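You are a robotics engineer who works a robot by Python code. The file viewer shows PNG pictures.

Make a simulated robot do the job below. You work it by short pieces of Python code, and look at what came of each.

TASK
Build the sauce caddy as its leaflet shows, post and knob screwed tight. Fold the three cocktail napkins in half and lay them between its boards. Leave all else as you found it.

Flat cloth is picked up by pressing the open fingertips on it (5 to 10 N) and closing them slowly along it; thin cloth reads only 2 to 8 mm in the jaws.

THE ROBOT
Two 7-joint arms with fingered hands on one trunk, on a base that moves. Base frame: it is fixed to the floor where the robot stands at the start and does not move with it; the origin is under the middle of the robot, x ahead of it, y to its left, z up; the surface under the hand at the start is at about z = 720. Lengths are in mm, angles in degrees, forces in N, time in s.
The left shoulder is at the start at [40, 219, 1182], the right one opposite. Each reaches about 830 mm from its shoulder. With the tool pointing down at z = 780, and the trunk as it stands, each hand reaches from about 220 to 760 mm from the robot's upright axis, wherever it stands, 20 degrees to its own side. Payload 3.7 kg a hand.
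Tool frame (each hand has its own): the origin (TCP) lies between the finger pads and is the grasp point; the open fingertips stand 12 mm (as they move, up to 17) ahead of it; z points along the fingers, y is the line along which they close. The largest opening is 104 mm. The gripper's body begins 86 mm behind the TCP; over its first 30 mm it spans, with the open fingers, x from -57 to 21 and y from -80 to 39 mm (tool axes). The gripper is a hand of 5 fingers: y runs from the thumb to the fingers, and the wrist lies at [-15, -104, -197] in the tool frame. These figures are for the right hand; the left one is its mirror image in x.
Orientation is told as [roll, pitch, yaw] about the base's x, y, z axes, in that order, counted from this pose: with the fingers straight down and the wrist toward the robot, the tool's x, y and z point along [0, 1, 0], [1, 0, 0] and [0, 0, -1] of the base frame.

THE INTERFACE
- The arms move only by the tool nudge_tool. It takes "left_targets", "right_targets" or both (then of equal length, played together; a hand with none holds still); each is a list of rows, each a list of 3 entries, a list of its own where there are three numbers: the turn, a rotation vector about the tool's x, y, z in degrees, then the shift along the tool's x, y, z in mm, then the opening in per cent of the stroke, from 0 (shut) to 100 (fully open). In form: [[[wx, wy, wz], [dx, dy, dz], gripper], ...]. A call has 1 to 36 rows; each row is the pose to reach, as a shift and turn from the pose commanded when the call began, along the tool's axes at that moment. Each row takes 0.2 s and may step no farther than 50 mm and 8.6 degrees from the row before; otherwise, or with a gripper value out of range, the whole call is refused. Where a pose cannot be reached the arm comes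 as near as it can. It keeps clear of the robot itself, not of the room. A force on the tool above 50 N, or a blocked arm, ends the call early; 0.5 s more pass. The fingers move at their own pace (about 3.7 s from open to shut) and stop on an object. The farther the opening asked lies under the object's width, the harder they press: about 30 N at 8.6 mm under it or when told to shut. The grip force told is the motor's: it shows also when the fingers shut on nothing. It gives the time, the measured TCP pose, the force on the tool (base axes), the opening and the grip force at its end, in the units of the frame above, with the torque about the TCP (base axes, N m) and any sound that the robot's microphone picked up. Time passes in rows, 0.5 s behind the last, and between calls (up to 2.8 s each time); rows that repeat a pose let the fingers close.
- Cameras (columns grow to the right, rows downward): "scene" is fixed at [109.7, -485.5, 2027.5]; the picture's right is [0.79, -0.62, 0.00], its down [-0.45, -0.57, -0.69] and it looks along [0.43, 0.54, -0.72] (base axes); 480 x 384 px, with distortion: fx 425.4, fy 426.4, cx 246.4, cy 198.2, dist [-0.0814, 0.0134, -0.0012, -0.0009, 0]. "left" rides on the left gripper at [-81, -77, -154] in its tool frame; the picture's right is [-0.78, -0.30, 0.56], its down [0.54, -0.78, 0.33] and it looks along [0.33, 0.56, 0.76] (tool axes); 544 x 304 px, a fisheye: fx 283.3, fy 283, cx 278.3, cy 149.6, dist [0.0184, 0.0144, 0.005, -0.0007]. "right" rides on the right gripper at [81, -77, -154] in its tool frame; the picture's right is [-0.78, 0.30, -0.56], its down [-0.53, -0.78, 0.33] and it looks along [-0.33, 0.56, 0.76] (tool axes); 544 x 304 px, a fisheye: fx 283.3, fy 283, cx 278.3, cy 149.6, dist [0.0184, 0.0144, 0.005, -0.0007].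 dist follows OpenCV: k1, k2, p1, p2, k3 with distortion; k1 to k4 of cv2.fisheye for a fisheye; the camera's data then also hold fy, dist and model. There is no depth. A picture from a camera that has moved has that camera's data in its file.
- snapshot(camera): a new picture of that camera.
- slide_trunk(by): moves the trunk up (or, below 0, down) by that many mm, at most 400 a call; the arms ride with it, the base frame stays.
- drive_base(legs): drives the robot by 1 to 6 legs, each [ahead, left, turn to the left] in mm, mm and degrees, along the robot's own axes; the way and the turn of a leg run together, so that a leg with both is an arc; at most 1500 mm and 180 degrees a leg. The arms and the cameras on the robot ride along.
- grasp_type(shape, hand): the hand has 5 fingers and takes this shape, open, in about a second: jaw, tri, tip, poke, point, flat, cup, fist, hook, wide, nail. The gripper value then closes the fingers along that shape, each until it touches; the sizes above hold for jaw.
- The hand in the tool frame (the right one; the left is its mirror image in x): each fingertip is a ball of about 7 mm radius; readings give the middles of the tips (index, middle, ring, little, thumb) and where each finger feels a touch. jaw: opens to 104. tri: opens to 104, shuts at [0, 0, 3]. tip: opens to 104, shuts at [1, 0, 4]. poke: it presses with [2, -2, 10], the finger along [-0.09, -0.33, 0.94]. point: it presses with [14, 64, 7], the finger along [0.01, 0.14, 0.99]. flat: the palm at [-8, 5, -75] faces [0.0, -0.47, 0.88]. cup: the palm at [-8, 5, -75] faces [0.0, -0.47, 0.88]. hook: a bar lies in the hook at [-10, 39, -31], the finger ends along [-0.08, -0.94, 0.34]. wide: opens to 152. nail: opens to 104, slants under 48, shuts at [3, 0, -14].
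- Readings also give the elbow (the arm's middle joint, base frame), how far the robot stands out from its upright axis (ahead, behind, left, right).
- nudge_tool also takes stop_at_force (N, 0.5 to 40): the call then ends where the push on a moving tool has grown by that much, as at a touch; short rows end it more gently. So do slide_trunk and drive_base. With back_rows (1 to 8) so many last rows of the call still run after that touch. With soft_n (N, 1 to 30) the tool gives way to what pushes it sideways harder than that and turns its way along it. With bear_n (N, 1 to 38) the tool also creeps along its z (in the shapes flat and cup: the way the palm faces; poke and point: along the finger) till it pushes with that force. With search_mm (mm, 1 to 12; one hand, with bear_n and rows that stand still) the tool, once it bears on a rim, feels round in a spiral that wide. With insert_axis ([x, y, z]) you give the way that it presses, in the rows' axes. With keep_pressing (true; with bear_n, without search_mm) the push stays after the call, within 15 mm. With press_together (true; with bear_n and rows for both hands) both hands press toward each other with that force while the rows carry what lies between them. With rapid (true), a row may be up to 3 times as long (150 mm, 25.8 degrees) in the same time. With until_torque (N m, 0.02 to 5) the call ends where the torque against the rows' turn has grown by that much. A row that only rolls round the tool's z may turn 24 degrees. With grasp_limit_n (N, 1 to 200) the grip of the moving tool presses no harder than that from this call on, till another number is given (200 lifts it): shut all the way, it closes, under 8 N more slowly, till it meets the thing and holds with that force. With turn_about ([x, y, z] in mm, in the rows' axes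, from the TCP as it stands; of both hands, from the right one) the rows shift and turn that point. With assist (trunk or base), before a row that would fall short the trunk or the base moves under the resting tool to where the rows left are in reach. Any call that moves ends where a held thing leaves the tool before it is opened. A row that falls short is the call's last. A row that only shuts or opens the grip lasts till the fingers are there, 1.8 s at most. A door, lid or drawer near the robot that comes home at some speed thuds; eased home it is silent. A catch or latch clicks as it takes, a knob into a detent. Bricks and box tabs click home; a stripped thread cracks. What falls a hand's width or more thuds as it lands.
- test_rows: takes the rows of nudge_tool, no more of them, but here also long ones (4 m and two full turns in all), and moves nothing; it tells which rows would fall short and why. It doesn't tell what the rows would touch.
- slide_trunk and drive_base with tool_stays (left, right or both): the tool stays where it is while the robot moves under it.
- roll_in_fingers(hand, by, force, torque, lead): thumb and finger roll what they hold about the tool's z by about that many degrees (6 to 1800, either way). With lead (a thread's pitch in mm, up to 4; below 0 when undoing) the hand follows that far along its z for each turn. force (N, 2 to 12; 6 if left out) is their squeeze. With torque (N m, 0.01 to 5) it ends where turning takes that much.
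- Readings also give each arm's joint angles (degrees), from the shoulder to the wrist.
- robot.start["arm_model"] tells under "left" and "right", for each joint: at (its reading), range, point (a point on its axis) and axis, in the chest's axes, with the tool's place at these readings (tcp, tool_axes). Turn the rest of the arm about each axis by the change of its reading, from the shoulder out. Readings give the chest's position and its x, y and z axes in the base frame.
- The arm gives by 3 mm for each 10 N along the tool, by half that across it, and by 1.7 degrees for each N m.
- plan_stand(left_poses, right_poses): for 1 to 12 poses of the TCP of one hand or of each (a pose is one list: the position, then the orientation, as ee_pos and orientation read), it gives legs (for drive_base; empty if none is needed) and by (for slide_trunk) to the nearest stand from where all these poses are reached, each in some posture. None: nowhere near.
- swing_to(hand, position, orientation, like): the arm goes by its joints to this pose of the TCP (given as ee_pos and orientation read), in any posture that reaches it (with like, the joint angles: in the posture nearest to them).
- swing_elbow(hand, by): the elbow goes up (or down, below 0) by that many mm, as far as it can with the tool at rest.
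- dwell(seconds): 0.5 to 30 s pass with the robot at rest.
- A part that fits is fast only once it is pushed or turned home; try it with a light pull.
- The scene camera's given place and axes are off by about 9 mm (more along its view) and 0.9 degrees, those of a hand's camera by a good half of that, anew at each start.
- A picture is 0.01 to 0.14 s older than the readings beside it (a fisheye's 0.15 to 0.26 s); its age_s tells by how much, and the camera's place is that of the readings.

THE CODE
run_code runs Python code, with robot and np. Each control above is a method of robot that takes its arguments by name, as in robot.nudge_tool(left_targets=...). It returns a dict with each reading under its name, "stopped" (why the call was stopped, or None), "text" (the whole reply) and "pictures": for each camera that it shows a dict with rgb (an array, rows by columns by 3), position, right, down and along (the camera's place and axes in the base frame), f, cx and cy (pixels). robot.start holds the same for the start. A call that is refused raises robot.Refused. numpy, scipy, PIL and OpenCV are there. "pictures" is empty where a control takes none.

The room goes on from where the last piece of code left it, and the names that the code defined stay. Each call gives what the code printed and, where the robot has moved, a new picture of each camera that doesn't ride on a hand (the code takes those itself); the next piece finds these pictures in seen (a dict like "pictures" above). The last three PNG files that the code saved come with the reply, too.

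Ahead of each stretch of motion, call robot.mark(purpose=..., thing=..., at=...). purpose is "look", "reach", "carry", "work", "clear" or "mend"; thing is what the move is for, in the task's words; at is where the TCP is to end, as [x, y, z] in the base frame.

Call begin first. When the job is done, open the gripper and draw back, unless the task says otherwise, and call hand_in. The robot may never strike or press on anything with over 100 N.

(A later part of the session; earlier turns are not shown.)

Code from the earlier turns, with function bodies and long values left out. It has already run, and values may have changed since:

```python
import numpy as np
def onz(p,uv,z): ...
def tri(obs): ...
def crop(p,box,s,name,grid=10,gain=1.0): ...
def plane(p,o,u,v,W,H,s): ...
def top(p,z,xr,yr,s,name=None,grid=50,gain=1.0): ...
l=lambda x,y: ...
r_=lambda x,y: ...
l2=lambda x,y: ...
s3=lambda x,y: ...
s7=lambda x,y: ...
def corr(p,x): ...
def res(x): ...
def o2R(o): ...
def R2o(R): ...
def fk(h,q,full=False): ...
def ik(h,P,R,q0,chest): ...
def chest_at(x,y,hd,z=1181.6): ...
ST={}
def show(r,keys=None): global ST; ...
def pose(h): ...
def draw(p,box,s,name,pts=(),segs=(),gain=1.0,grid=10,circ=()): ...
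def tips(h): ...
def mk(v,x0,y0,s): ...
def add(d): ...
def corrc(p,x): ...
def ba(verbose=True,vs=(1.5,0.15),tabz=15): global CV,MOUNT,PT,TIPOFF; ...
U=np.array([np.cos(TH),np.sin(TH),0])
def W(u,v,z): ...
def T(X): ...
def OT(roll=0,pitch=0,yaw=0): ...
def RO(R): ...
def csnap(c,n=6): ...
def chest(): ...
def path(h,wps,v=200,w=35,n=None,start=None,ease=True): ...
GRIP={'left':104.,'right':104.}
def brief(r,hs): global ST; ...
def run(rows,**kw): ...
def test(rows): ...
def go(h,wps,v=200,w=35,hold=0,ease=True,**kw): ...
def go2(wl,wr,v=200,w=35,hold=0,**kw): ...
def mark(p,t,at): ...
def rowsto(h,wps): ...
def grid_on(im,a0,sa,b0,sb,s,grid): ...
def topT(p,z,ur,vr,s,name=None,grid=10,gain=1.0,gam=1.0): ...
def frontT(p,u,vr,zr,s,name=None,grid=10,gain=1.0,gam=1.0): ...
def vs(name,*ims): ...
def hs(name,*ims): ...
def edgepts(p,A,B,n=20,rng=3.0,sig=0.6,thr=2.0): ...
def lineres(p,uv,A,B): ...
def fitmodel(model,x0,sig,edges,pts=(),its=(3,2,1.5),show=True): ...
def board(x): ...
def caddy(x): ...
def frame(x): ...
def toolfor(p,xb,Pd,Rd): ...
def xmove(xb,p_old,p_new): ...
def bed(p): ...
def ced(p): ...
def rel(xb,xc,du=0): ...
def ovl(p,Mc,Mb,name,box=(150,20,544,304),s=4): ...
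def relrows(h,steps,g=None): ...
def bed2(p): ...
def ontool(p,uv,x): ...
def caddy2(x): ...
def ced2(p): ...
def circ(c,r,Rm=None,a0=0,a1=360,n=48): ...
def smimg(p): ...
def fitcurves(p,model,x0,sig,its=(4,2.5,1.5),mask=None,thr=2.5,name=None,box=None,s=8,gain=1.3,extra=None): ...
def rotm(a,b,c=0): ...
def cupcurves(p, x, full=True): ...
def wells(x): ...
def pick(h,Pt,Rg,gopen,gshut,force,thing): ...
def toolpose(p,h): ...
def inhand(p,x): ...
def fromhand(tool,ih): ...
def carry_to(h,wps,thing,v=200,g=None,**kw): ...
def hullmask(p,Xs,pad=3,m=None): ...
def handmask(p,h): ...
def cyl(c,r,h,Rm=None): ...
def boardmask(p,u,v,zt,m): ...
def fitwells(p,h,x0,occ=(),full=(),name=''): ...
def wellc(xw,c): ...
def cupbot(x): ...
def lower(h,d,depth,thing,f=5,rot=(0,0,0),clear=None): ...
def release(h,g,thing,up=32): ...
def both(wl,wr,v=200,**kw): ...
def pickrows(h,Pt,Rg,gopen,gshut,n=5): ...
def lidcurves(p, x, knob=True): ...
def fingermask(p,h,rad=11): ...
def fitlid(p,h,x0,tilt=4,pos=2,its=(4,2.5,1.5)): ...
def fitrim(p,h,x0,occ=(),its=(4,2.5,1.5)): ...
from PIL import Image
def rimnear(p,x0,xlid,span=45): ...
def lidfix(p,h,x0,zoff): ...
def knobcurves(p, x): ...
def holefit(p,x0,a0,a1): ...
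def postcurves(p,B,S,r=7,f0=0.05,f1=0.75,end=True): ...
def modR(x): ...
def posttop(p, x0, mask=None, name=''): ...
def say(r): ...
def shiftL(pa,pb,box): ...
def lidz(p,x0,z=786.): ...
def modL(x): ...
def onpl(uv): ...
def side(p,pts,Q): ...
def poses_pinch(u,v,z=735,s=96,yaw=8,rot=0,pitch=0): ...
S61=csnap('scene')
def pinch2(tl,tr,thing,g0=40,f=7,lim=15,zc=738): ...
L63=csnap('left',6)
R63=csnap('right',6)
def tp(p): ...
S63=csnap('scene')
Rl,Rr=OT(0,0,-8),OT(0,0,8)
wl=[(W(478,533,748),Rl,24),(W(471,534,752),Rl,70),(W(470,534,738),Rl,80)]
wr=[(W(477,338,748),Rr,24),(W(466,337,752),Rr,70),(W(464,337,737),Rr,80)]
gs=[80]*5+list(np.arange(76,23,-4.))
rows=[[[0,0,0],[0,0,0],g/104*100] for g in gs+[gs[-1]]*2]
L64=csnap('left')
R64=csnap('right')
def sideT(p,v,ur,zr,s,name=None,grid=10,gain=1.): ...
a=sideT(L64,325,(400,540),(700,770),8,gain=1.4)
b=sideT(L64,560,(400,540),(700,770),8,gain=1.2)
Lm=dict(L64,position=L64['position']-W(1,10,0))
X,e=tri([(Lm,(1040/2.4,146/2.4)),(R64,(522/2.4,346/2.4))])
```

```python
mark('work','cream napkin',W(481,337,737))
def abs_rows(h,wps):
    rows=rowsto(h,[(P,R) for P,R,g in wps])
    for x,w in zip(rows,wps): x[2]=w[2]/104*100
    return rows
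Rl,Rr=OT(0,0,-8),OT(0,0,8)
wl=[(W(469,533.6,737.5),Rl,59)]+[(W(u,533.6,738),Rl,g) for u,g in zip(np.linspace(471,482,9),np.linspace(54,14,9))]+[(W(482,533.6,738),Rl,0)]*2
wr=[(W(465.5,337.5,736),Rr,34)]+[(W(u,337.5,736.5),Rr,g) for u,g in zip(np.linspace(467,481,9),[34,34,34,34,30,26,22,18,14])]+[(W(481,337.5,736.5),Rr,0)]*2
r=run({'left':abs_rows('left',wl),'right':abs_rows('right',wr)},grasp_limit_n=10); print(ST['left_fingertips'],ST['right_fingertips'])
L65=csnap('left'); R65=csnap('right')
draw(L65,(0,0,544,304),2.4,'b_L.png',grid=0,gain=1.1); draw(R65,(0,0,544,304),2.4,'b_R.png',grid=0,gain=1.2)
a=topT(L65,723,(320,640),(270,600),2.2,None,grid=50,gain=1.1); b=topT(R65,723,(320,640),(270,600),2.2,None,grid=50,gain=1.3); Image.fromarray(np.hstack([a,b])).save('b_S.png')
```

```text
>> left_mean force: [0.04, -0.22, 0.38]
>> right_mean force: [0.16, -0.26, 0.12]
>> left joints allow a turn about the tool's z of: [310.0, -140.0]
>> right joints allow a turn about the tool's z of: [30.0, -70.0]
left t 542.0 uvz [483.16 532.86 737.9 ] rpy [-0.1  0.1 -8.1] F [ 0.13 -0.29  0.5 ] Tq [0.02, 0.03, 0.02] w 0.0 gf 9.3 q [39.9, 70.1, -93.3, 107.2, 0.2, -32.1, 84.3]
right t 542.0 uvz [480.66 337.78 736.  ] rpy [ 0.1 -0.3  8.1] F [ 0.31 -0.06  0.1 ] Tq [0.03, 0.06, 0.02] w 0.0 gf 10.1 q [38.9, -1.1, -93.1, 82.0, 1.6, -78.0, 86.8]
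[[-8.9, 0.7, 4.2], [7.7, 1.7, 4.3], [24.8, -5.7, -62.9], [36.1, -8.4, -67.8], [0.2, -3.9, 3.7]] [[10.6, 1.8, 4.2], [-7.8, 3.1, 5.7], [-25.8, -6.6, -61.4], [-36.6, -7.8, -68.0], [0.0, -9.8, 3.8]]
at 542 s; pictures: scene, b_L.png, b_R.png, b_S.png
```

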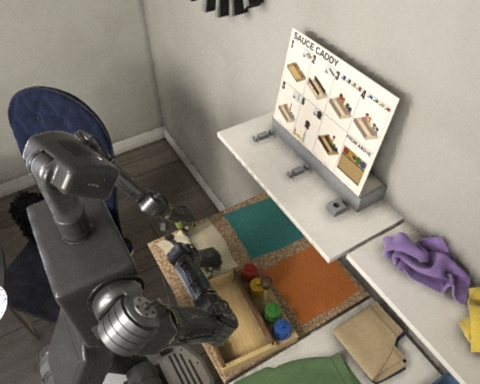

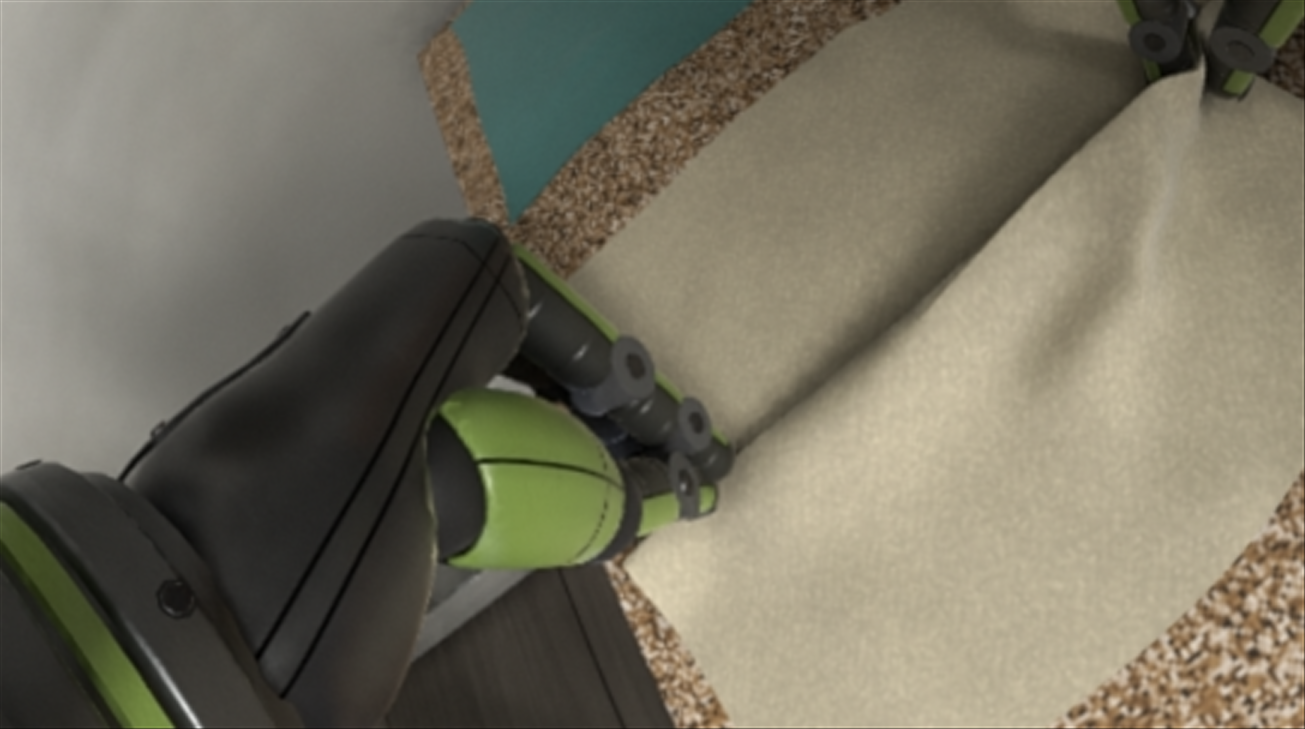

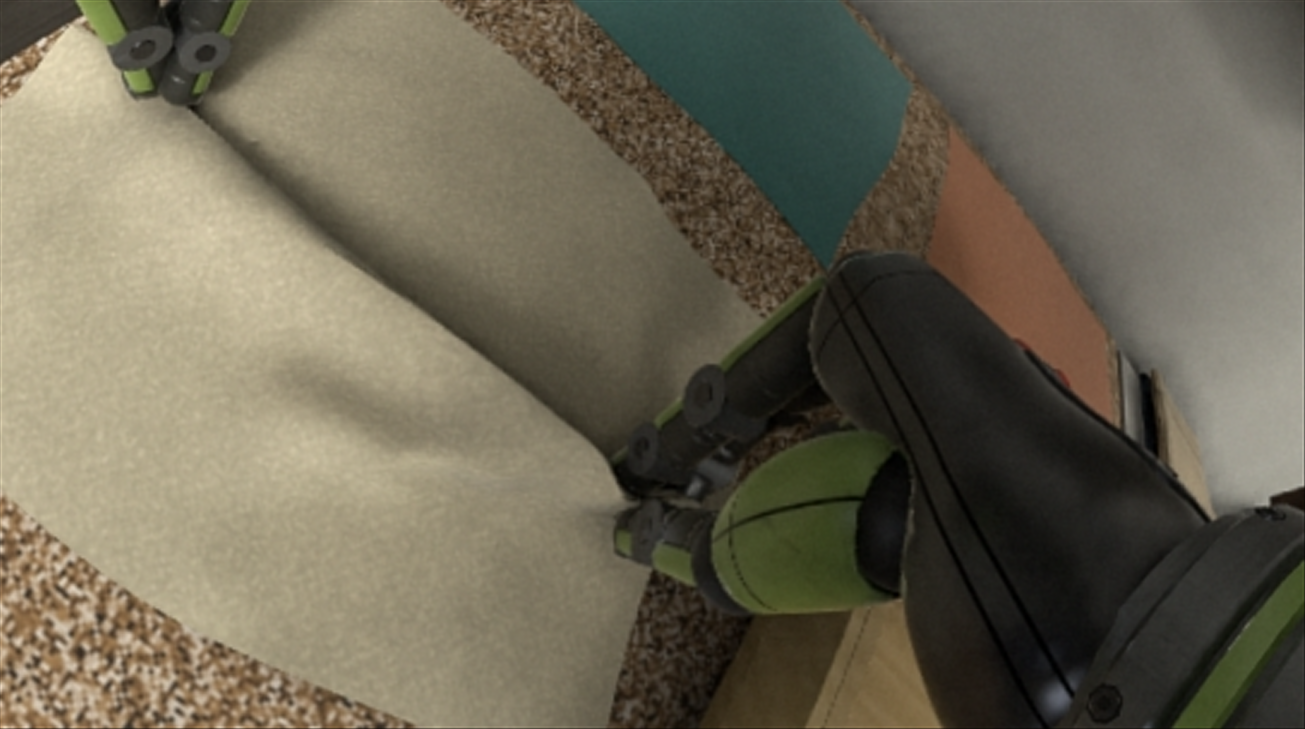

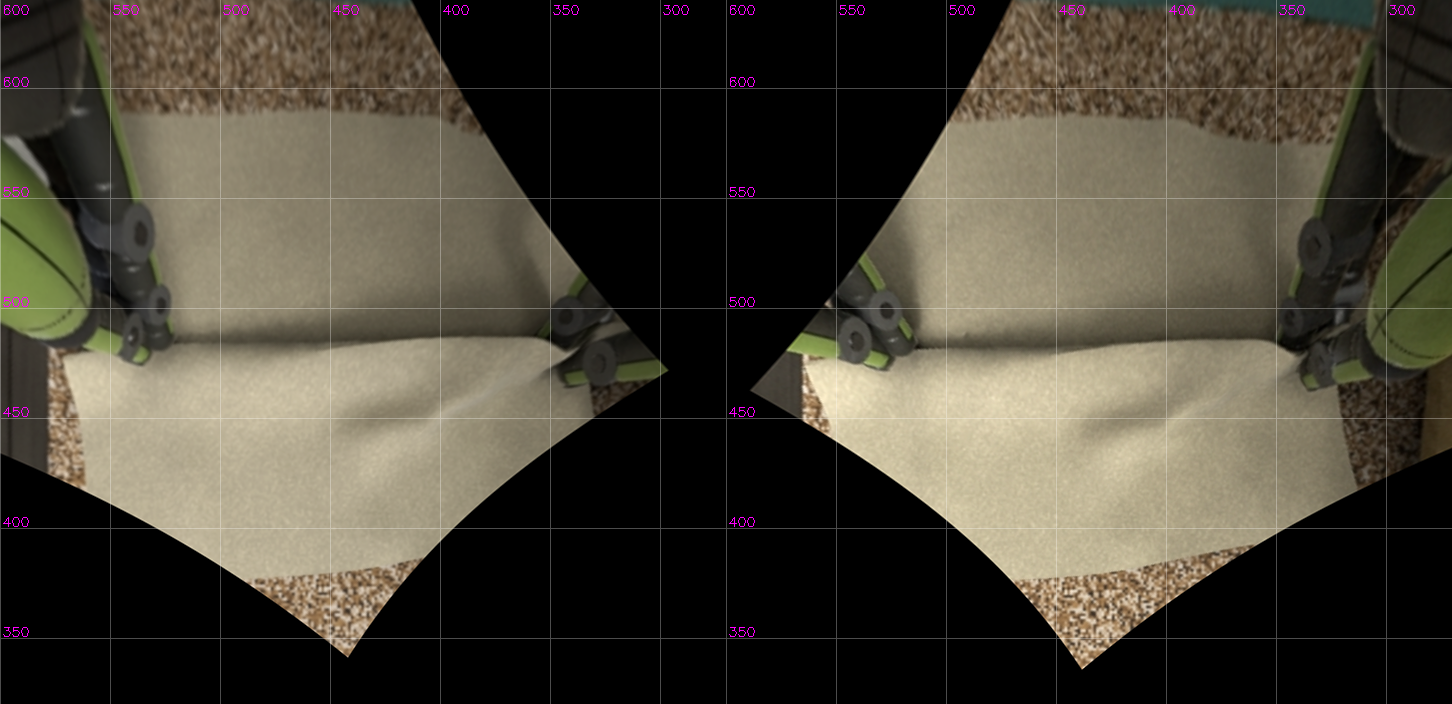

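```python
mark('mend','cream napkin',W(477,533,732))
wl=[(W(482,533,746),Rl,8),(W(478,533,748),Rl,36),(W(477,533,737),Rl,44)]
r=run({'left':path('left',wl,100)})
rows=[[[0,0,0],[0,0,0],44/104*100]]*6+[[[0,0,0],[0,0,0],0.]]*3
mark('work','cream napkin',W(477,533,732))
r=run({'left':rows},bear_n=5,grasp_limit_n=10); print(ST['left_fingertips'],ST['right_fingertips'])
L66=csnap('left'); R66=csnap('right')
draw(L66,(0,0,544,304),2.4,'b_L.png',grid=0,gain=1.1); draw(R66,(0,0,544,304),2.4,'b_R.png',grid=0,gain=1.2)
a=topT(L66,723,(320,640),(270,600),2.2,None,grid=50,gain=1.1); b=topT(R66,723,(320,640),(270,600),2.2,None,grid=50,gain=1.3); Image.fromarray(np.hstack([a,b])).save('b_S.png')
```

```text
>> left joints allow a turn about the tool's z of: [310.0, -140.0]
left t 545.5 uvz [476.79 533.03 737.2 ] rpy [-0.1  0.1 -8.1] F [ 0.01 -0.1   0.4 ] Tq [0.01, 0.02, 0.02] w 43.2 gf 0.0 q [38.6, 70.6, -92.6, 107.9, -1.2, -32.4, 85.2]
>> left_mean force: [0.14, -0.03, 4.03]
>> right_mean force: [0.2, -0.34, 0.13]
>> left joints allow a turn about the tool's z of: [310.0, -150.0]
left t 550.4 uvz [477.18 533.18 729.5 ] rpy [-0.2 -0.1 -8.1] F [ 0.21 -0.08  5.2 ] Tq [0.0, -0.01, 0.03] w 11.5 gf 9.9 q [37.2, 69.7, -91.9, 106.3, -2.8, -31.6, 86.4]
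[[-8.0, 16.2, 3.7], [9.7, 11.3, 2.9], [25.3, -6.0, -65.1], [37.5, -5.6, -69.9], [-2.1, -0.1, 0.5]] [[10.6, 1.8, 4.2], [-7.8, 3.1, 5.7], [-25.3, -4.4, -65.5], [-37.5, -5.5, -70.8], [0.0, -9.8, 3.8]]
at 550 s; pictures: scene, b_L.png, b_R.png, b_S.png
```

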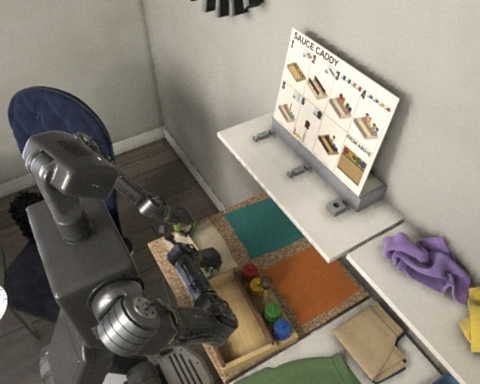

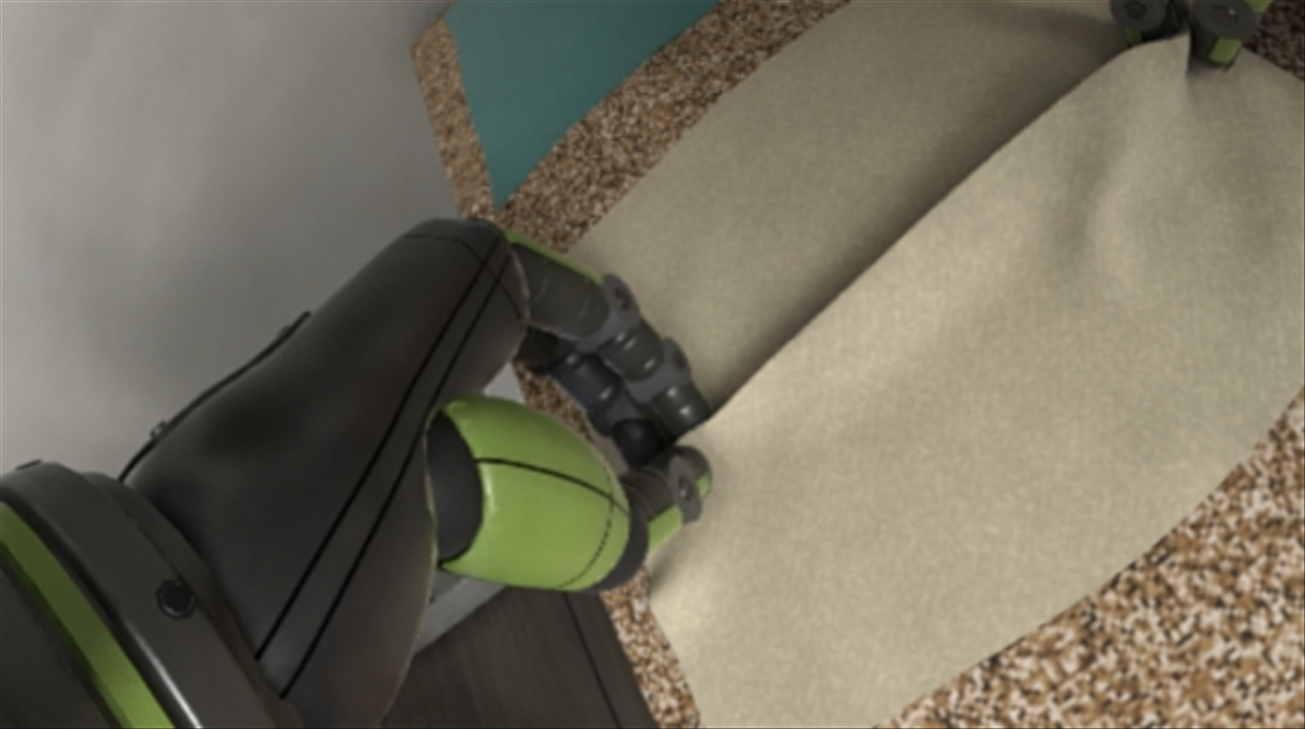

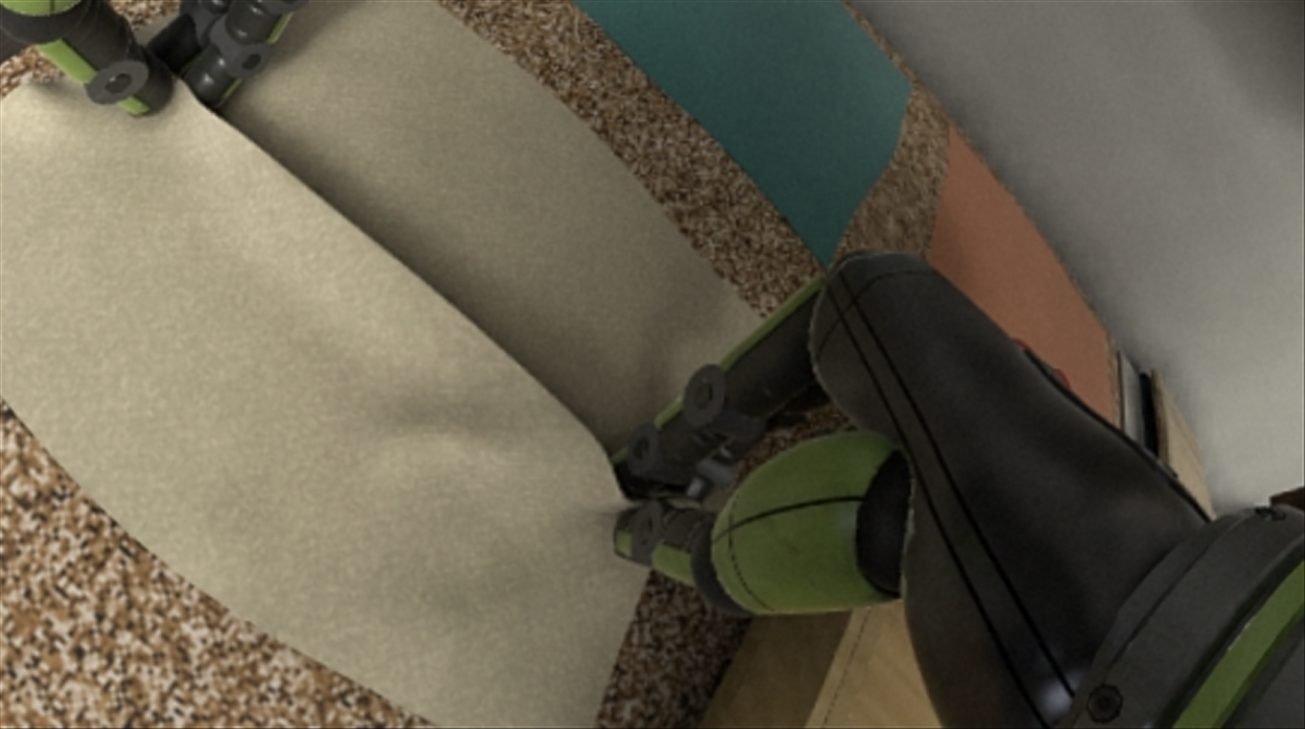

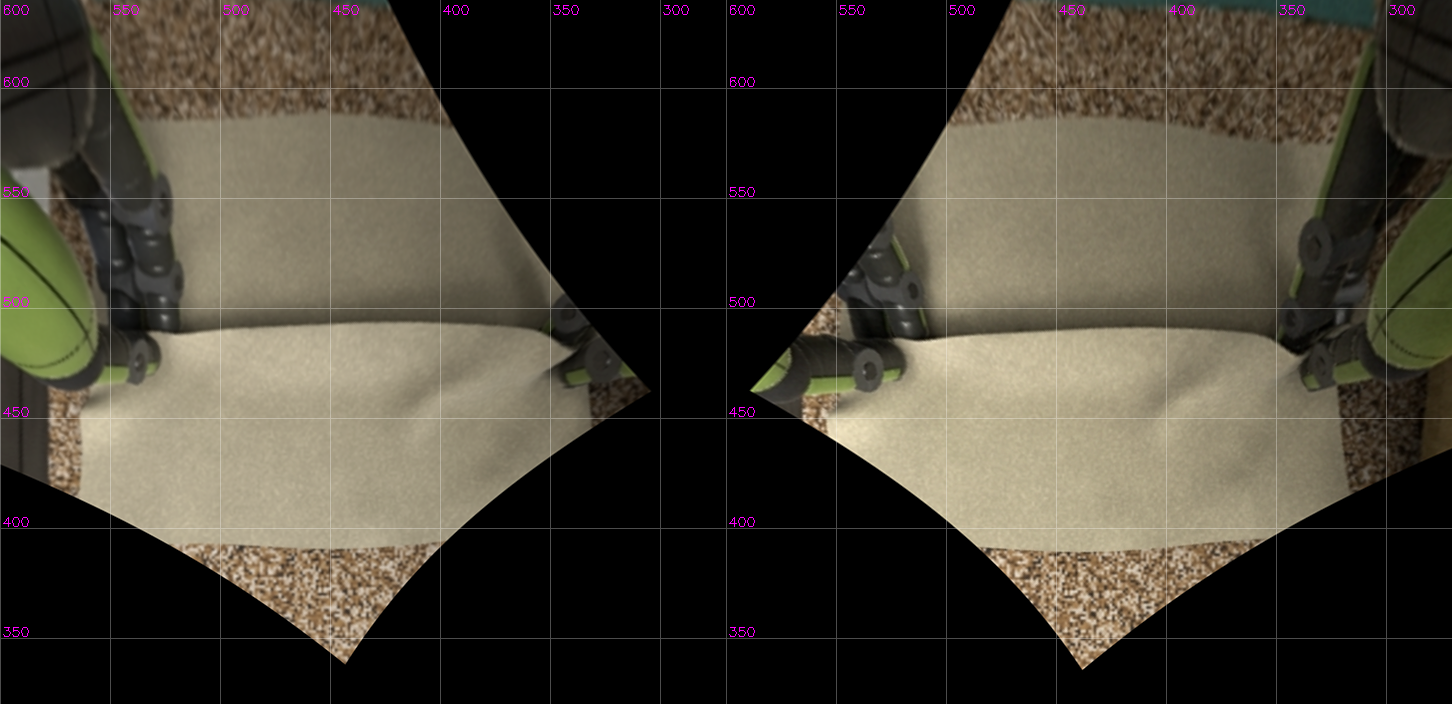

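```python
a=draw(L66,(235,140,345,250),6,None,grid=0,gain=1.4); b=draw(R66,(215,150,325,260),6,None,grid=0,gain=2.0); Image.fromarray(np.hstack([a,b])).save('b_L.png')
a=draw(R66,(0,0,140,70),8,None,grid=0,gain=1.7); b=draw(L65,(404,0,544,70),8,None,grid=0,gain=1.7); Image.fromarray(np.vstack([a,b])).save('b_R.png')
S66=csnap('scene',10); draw(S66,(145,210,245,290),12,'b_S.png',grid=0,gain=1.1)
```

```text
at 550 s; pictures: b_L.png, b_R.png, b_S.png
```

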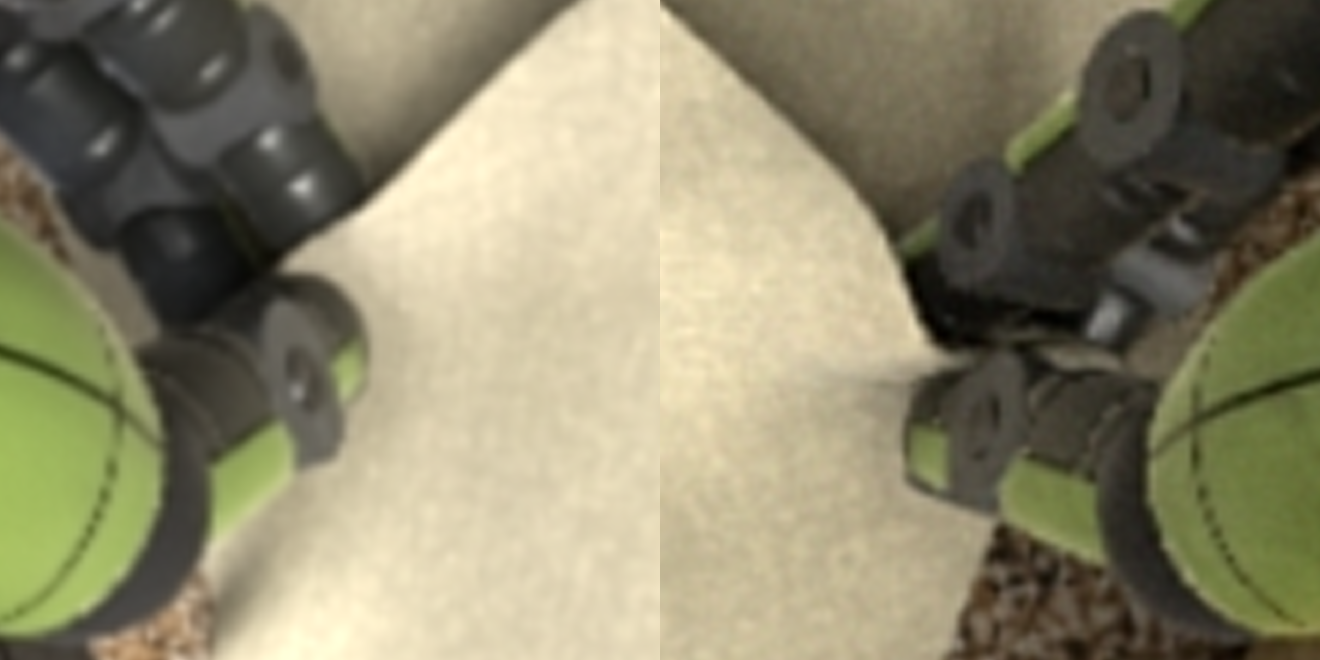

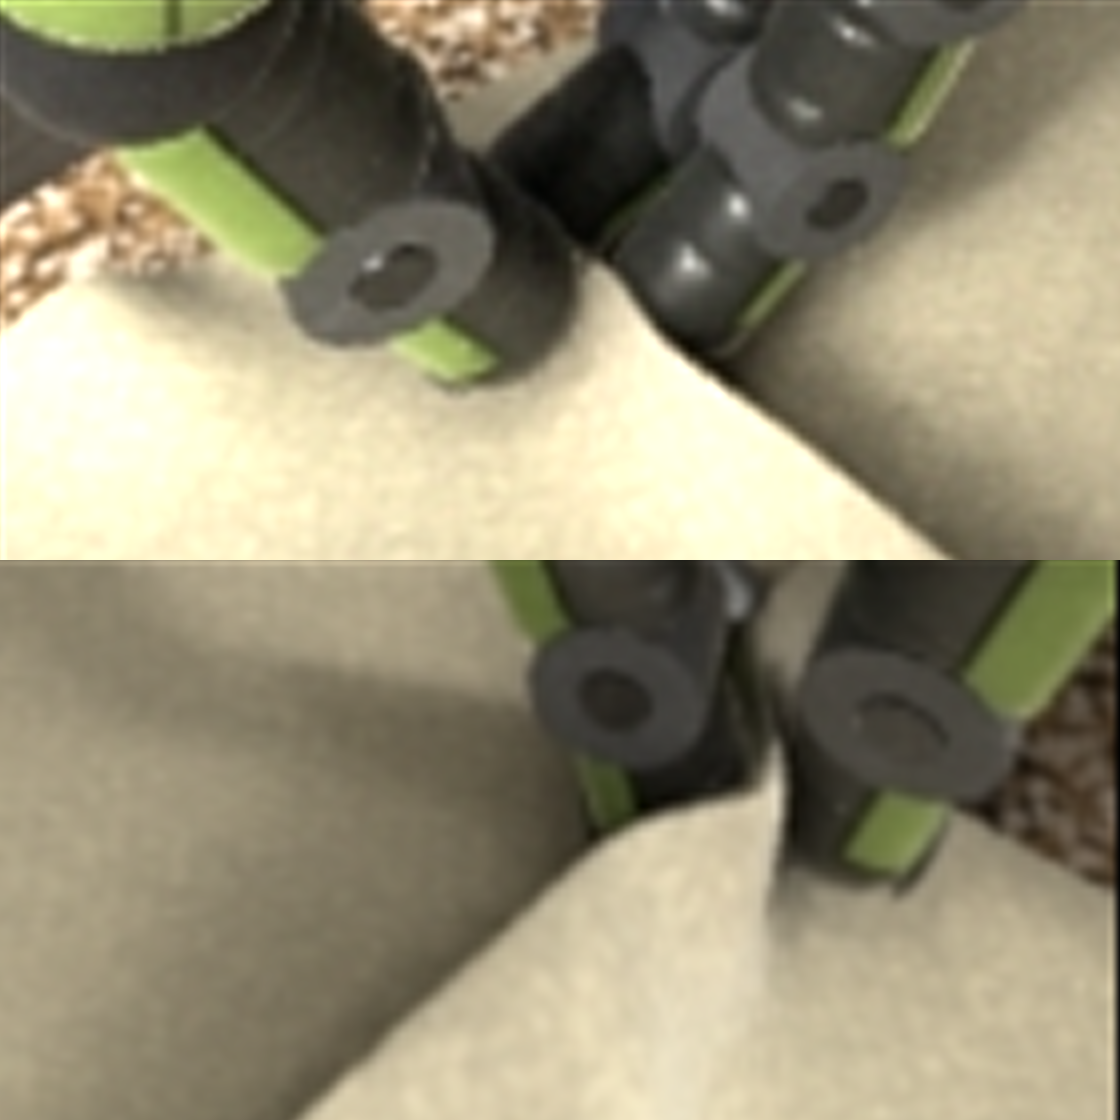

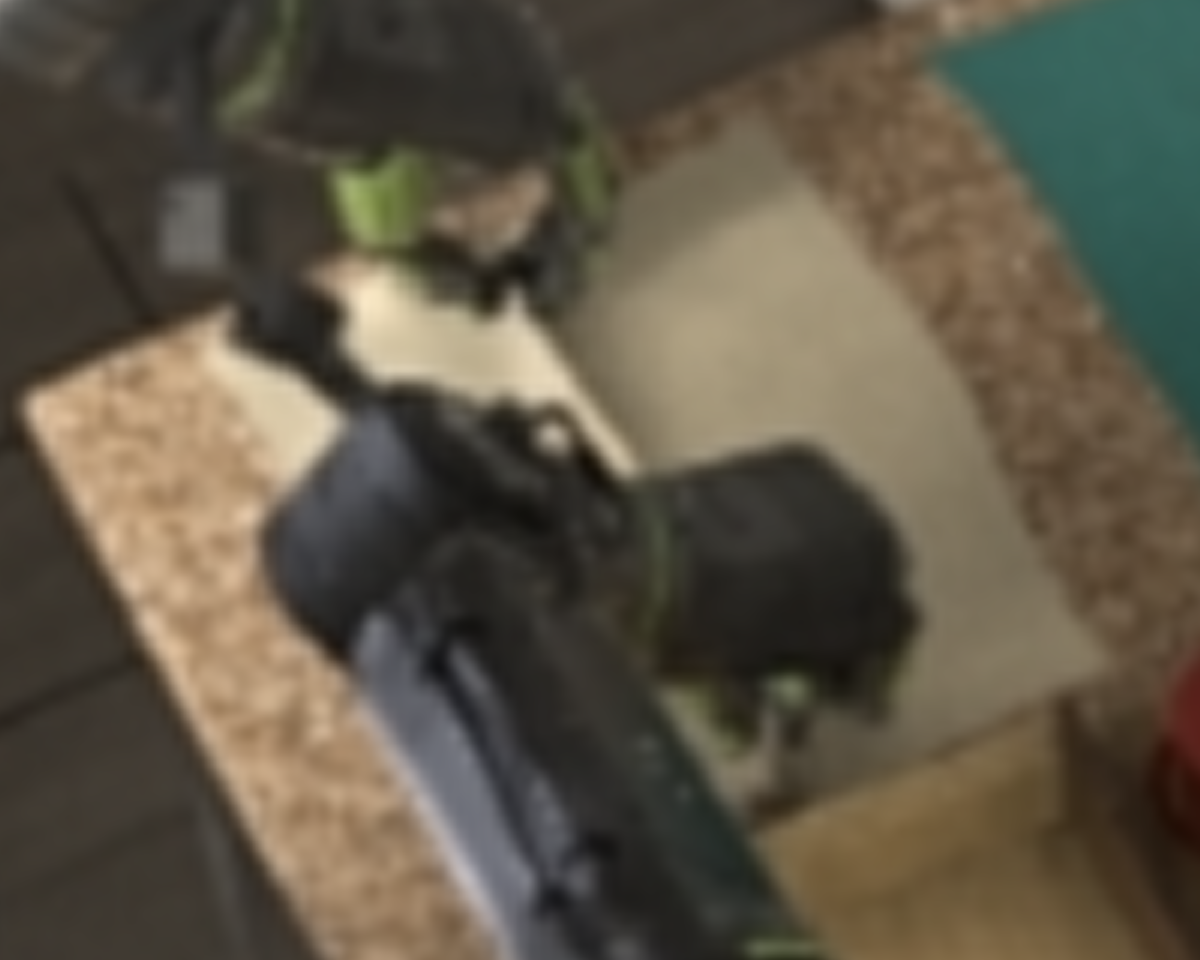

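```python
mark('mend','cream napkin',W(470,337,731))
sh=[0]*6+list(np.linspace(0,-8,14))+[-8]
gl=[12]*6+list(np.linspace(18,100,14))+[100]
rl=relrows('left',[([s,0,0],[0,0,0],g) for s,g in zip(sh,gl)])
rr=relrows('right',[([s*1.4,0,0],[0,0,0],g) for s,g in zip(sh,gl)])
r=run({'left':rl,'right':rr},bear_n=7); print(ST['left_fingertips'],ST['right_fingertips'])
def look2(ur=(320,640),vr=(270,600),z=723,gl=1.1,gr=1.25):
    pL=csnap('left'); pR=csnap('right')
    draw(pL,(0,0,544,304),2.2,'b_L.png',grid=0,gain=gl); draw(pR,(0,0,544,304),2.2,'b_R.png',grid=0,gain=gr)
    a=topT(pL,z,ur,vr,2.2,None,grid=50,gain=gl); b=topT(pR,z,ur,vr,2.2,None,grid=50,gain=gr); Image.fromarray(np.hstack([a,b])).save('b_S.png')
    return pL,pR
L67,R67=look2()
```

```text
>> left joints allow a turn about the tool's z of: [310.0, -150.0]
>> right joints allow a turn about the tool's z of: [20.0, -70.0]
left t 559.9 uvz [469.97 532.85 728.9 ] rpy [ 0.  -0.6 -8. ] F [ 1.47 -0.53  5.8 ] Tq [0.0, -0.11, 0.01] w 102.4 gf 0.0 q [35.1, 70.2, -90.8, 107.1, -5.5, -32.1, 88.1]
right t 559.9 uvz [468.09 338.54 728.5 ] rpy [ 0.1 -0.6  8. ] F [-2.47 -1.29  6.3 ] Tq [0.0, -0.12, -0.03] w 97.9 gf 0.1 q [36.9, -1.4, -93.4, 81.8, -0.7, -78.3, 87.4]
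[[-8.5, 56.7, 3.2], [8.3, 59.4, 2.2], [25.5, -8.3, -56.2], [35.9, -8.4, -62.2], [0.4, -60.9, 0.8]] [[9.2, 52.0, 5.2], [-9.1, 59.1, 4.0], [-24.3, -7.5, -56.1], [-36.6, -8.4, -61.4], [-0.1, -59.5, 2.4]]
at 561 s; pictures: scene, b_L.png, b_R.png, b_S.png
```

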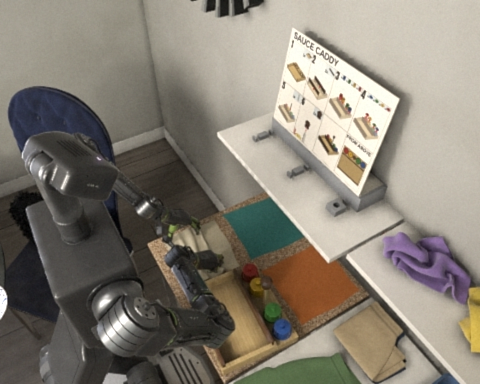

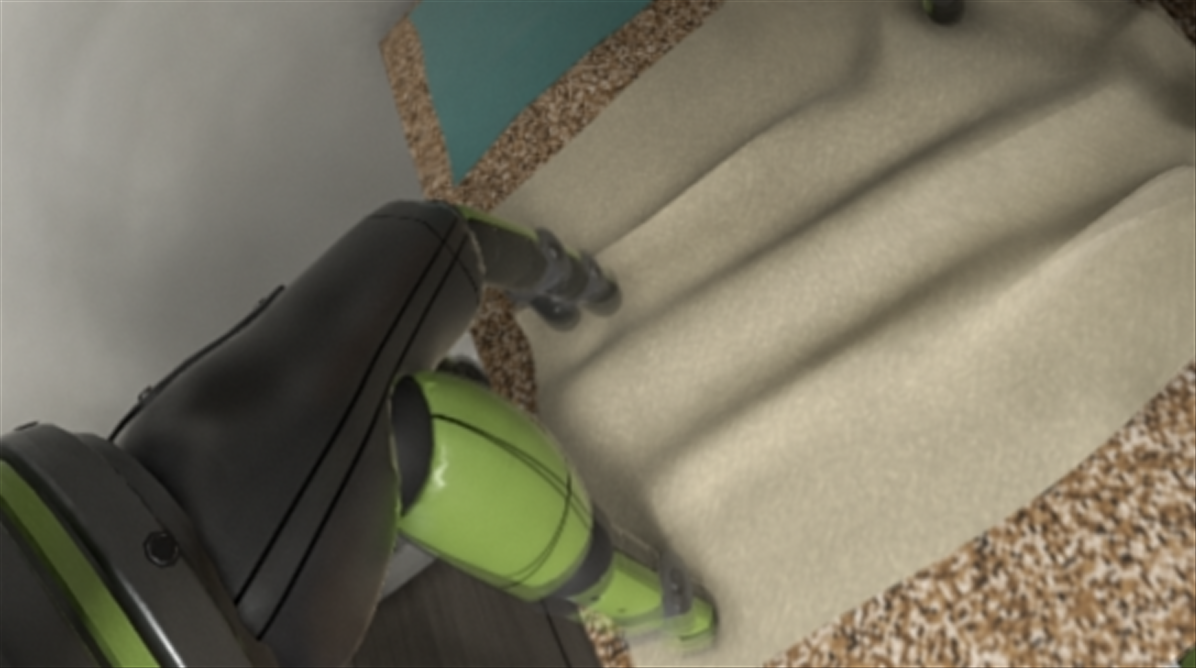

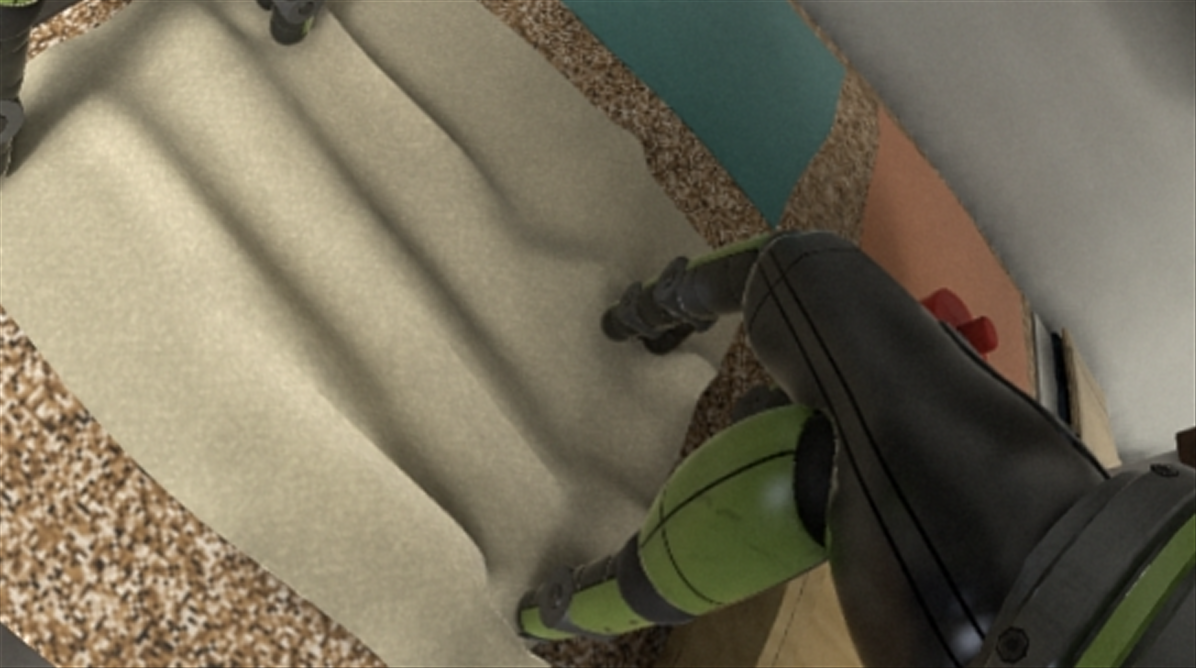

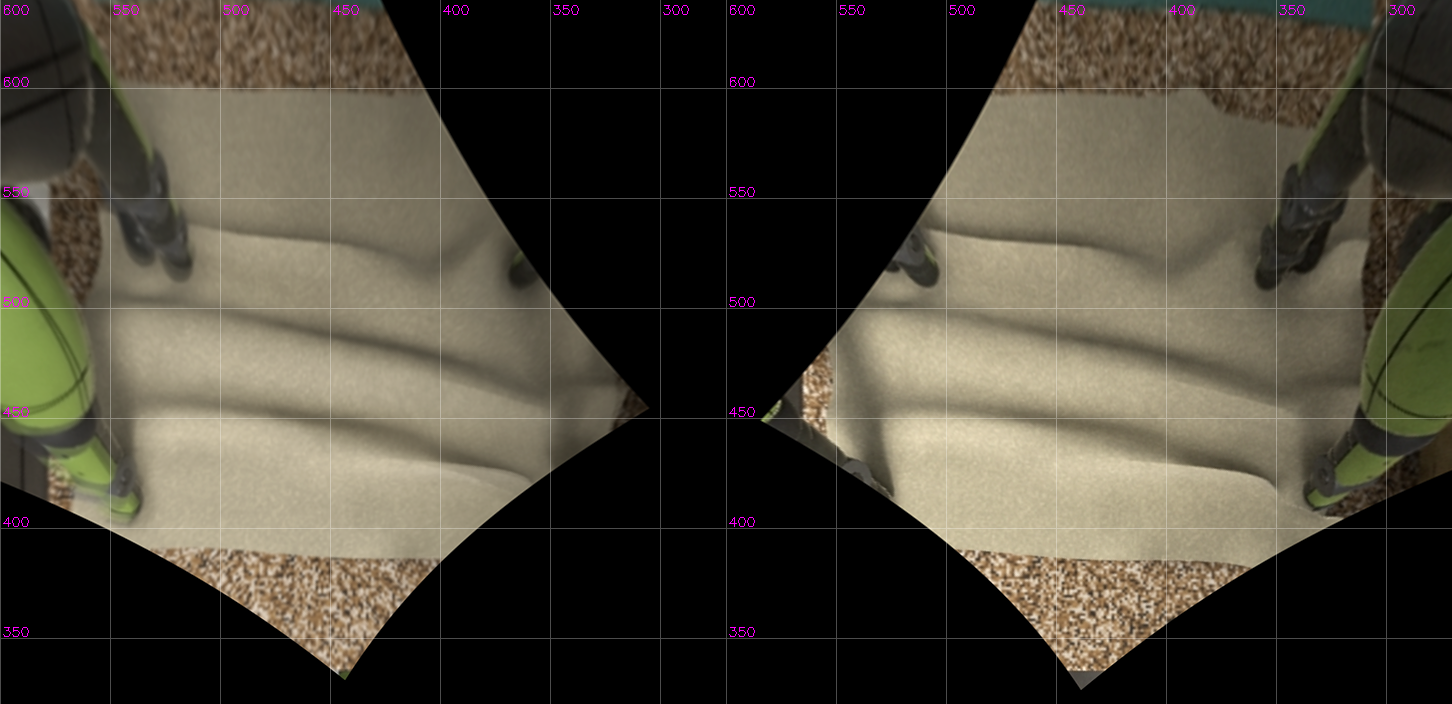

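```python
mark('mend','cream napkin',W(340,340,731))
Rl5,Rr5=OT(0,5,-8),OT(0,5,8)
wl=[(W(468,533,752),Rl,98),(W(430,530,758),Rl5,55),(W(392,526,750),Rl5,22),(W(390,526,737),Rl5,20)]
wr=[(W(466,338,752),Rr,98),(W(424,338,758),Rr5,55),(W(381,336,750),Rr5,22),(W(379,336,736),Rr5,20)]
both(wl,wr,150)
sh=[0]*5+list(np.linspace(-4,-42,10))+[-42]
rl=relrows('left',[([s,0,0],[0,0,0],20) for s in sh]); rr=relrows('right',[([s*1.05,0,0],[0,0,0],20) for s in sh])
t=test({'left':rl,'right':rr}); assert 'every row' in t['text']
r=run({'left':rl,'right':rr},bear_n=5)
wl=[(T_,R_,g) for T_,R_,g in [(pose('left')[0]+[0,0,16],Rl5,22),(W(410,531,770),OT(0,2,-8),45),(W(466,534,772),OT(0,.5,-8),62)]]
wr=[(T_,R_,g) for T_,R_,g in [(pose('right')[0]+[0,0,16],Rr5,22),(W(405,337,770),OT(0,2,8),45),(W(460,337,772),OT(0,.5,8),62)]]
mark('reach','cream napkin',W(460,337,772))
both(wl,wr,150)
L68,R68=look2()
```

```text
>> left joints allow a turn about the tool's z of: [40.0, -130.0]
>> right joints allow a turn about the tool's z of: [20.0, -80.0]
left t 564.8 uvz [388.54 525.84 735.6 ] rpy [ 0.2  5.3 -7.9] F [0.09 0.11 0.2 ] Tq [-0.02, 0.04, 0.0] w 20.5 gf 0.0 q [30.0, 75.9, -93.2, 118.2, -7.6, -38.6, 89.3]
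right t 564.8 uvz [380.16 334.61 733.3 ] rpy [-0.1  5.3  8. ] F [ 0.13 -0.29  0.2 ] Tq [0.04, 0.04, 0.03] w 19.2 gf 0.1 q [31.0, -0.6, -95.7, 92.0, -0.9, -88.5, 89.0]
test: every row is in reach
left fingertips at the last pose, as now bent (base frame): [[418.0, 470.0, 730.0], [422.0, 488.0, 730.0], [409.0, 508.0, 792.0], [412.0, 519.0, 798.0], [387.0, 488.0, 734.0]]
right fingertips at the last pose, as now bent (base frame): [[389.0, 304.0, 728.0], [388.0, 286.0, 728.0], [372.0, 269.0, 789.0], [372.0, 257.0, 796.0], [355.0, 294.0, 732.0]]
>> left_touch: [[-6.0, 19.1, 12.1], -, -, -, -]
>> left joints allow a turn about the tool's z of: [50.0, -120.0]
>> right joints allow a turn about the tool's z of: [20.0, -100.0]
left t 568.5 uvz [348.18 525.7  732.2 ] rpy [ 0.2  4.9 -7.9] F [ 2.53 -1.02  5.9 ] Tq [-0.02, -0.07, 0.03] w 21.8 gf 0.1 q [22.9, 77.9, -93.1, 120.8, -18.8, -40.5, 97.3]
right t 568.5 uvz [337.84 334.95 732.1 ] rpy [-0.1  4.8  8.1] F [ 3.65 -0.18  5.7 ] Tq [0.01, -0.1, 0.07] w 17.9 gf 0.0 q [26.7, -1.1, -98.6, 94.6, -5.7, -92.3, 91.4]
>> left joints allow a turn about the tool's z of: [20.0, -130.0]
>> right joints allow a turn about the tool's z of: [30.0, -80.0]
left t 570.9 uvz [464.89 534.98 768.4 ] rpy [-0.3  1.3 -7.9] F [-0.02  0.2   0.4 ] Tq [-0.05, 0.02, -0.01] w 62.1 gf 0.1 q [36.3, 75.5, -87.2, 114.7, 6.1, -34.4, 78.1]
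right t 570.9 uvz [458.49 336.23 767.3 ] rpy [0.  1.5 8.1] F [ 0.02 -0.2   0.  ] Tq [0.05, 0.01, 0.02] w 60.8 gf 0.1 q [36.6, -0.2, -88.8, 90.2, 1.4, -85.7, 82.4]
at 571 s; pictures: scene, b_L.png, b_R.png, b_S.png
```

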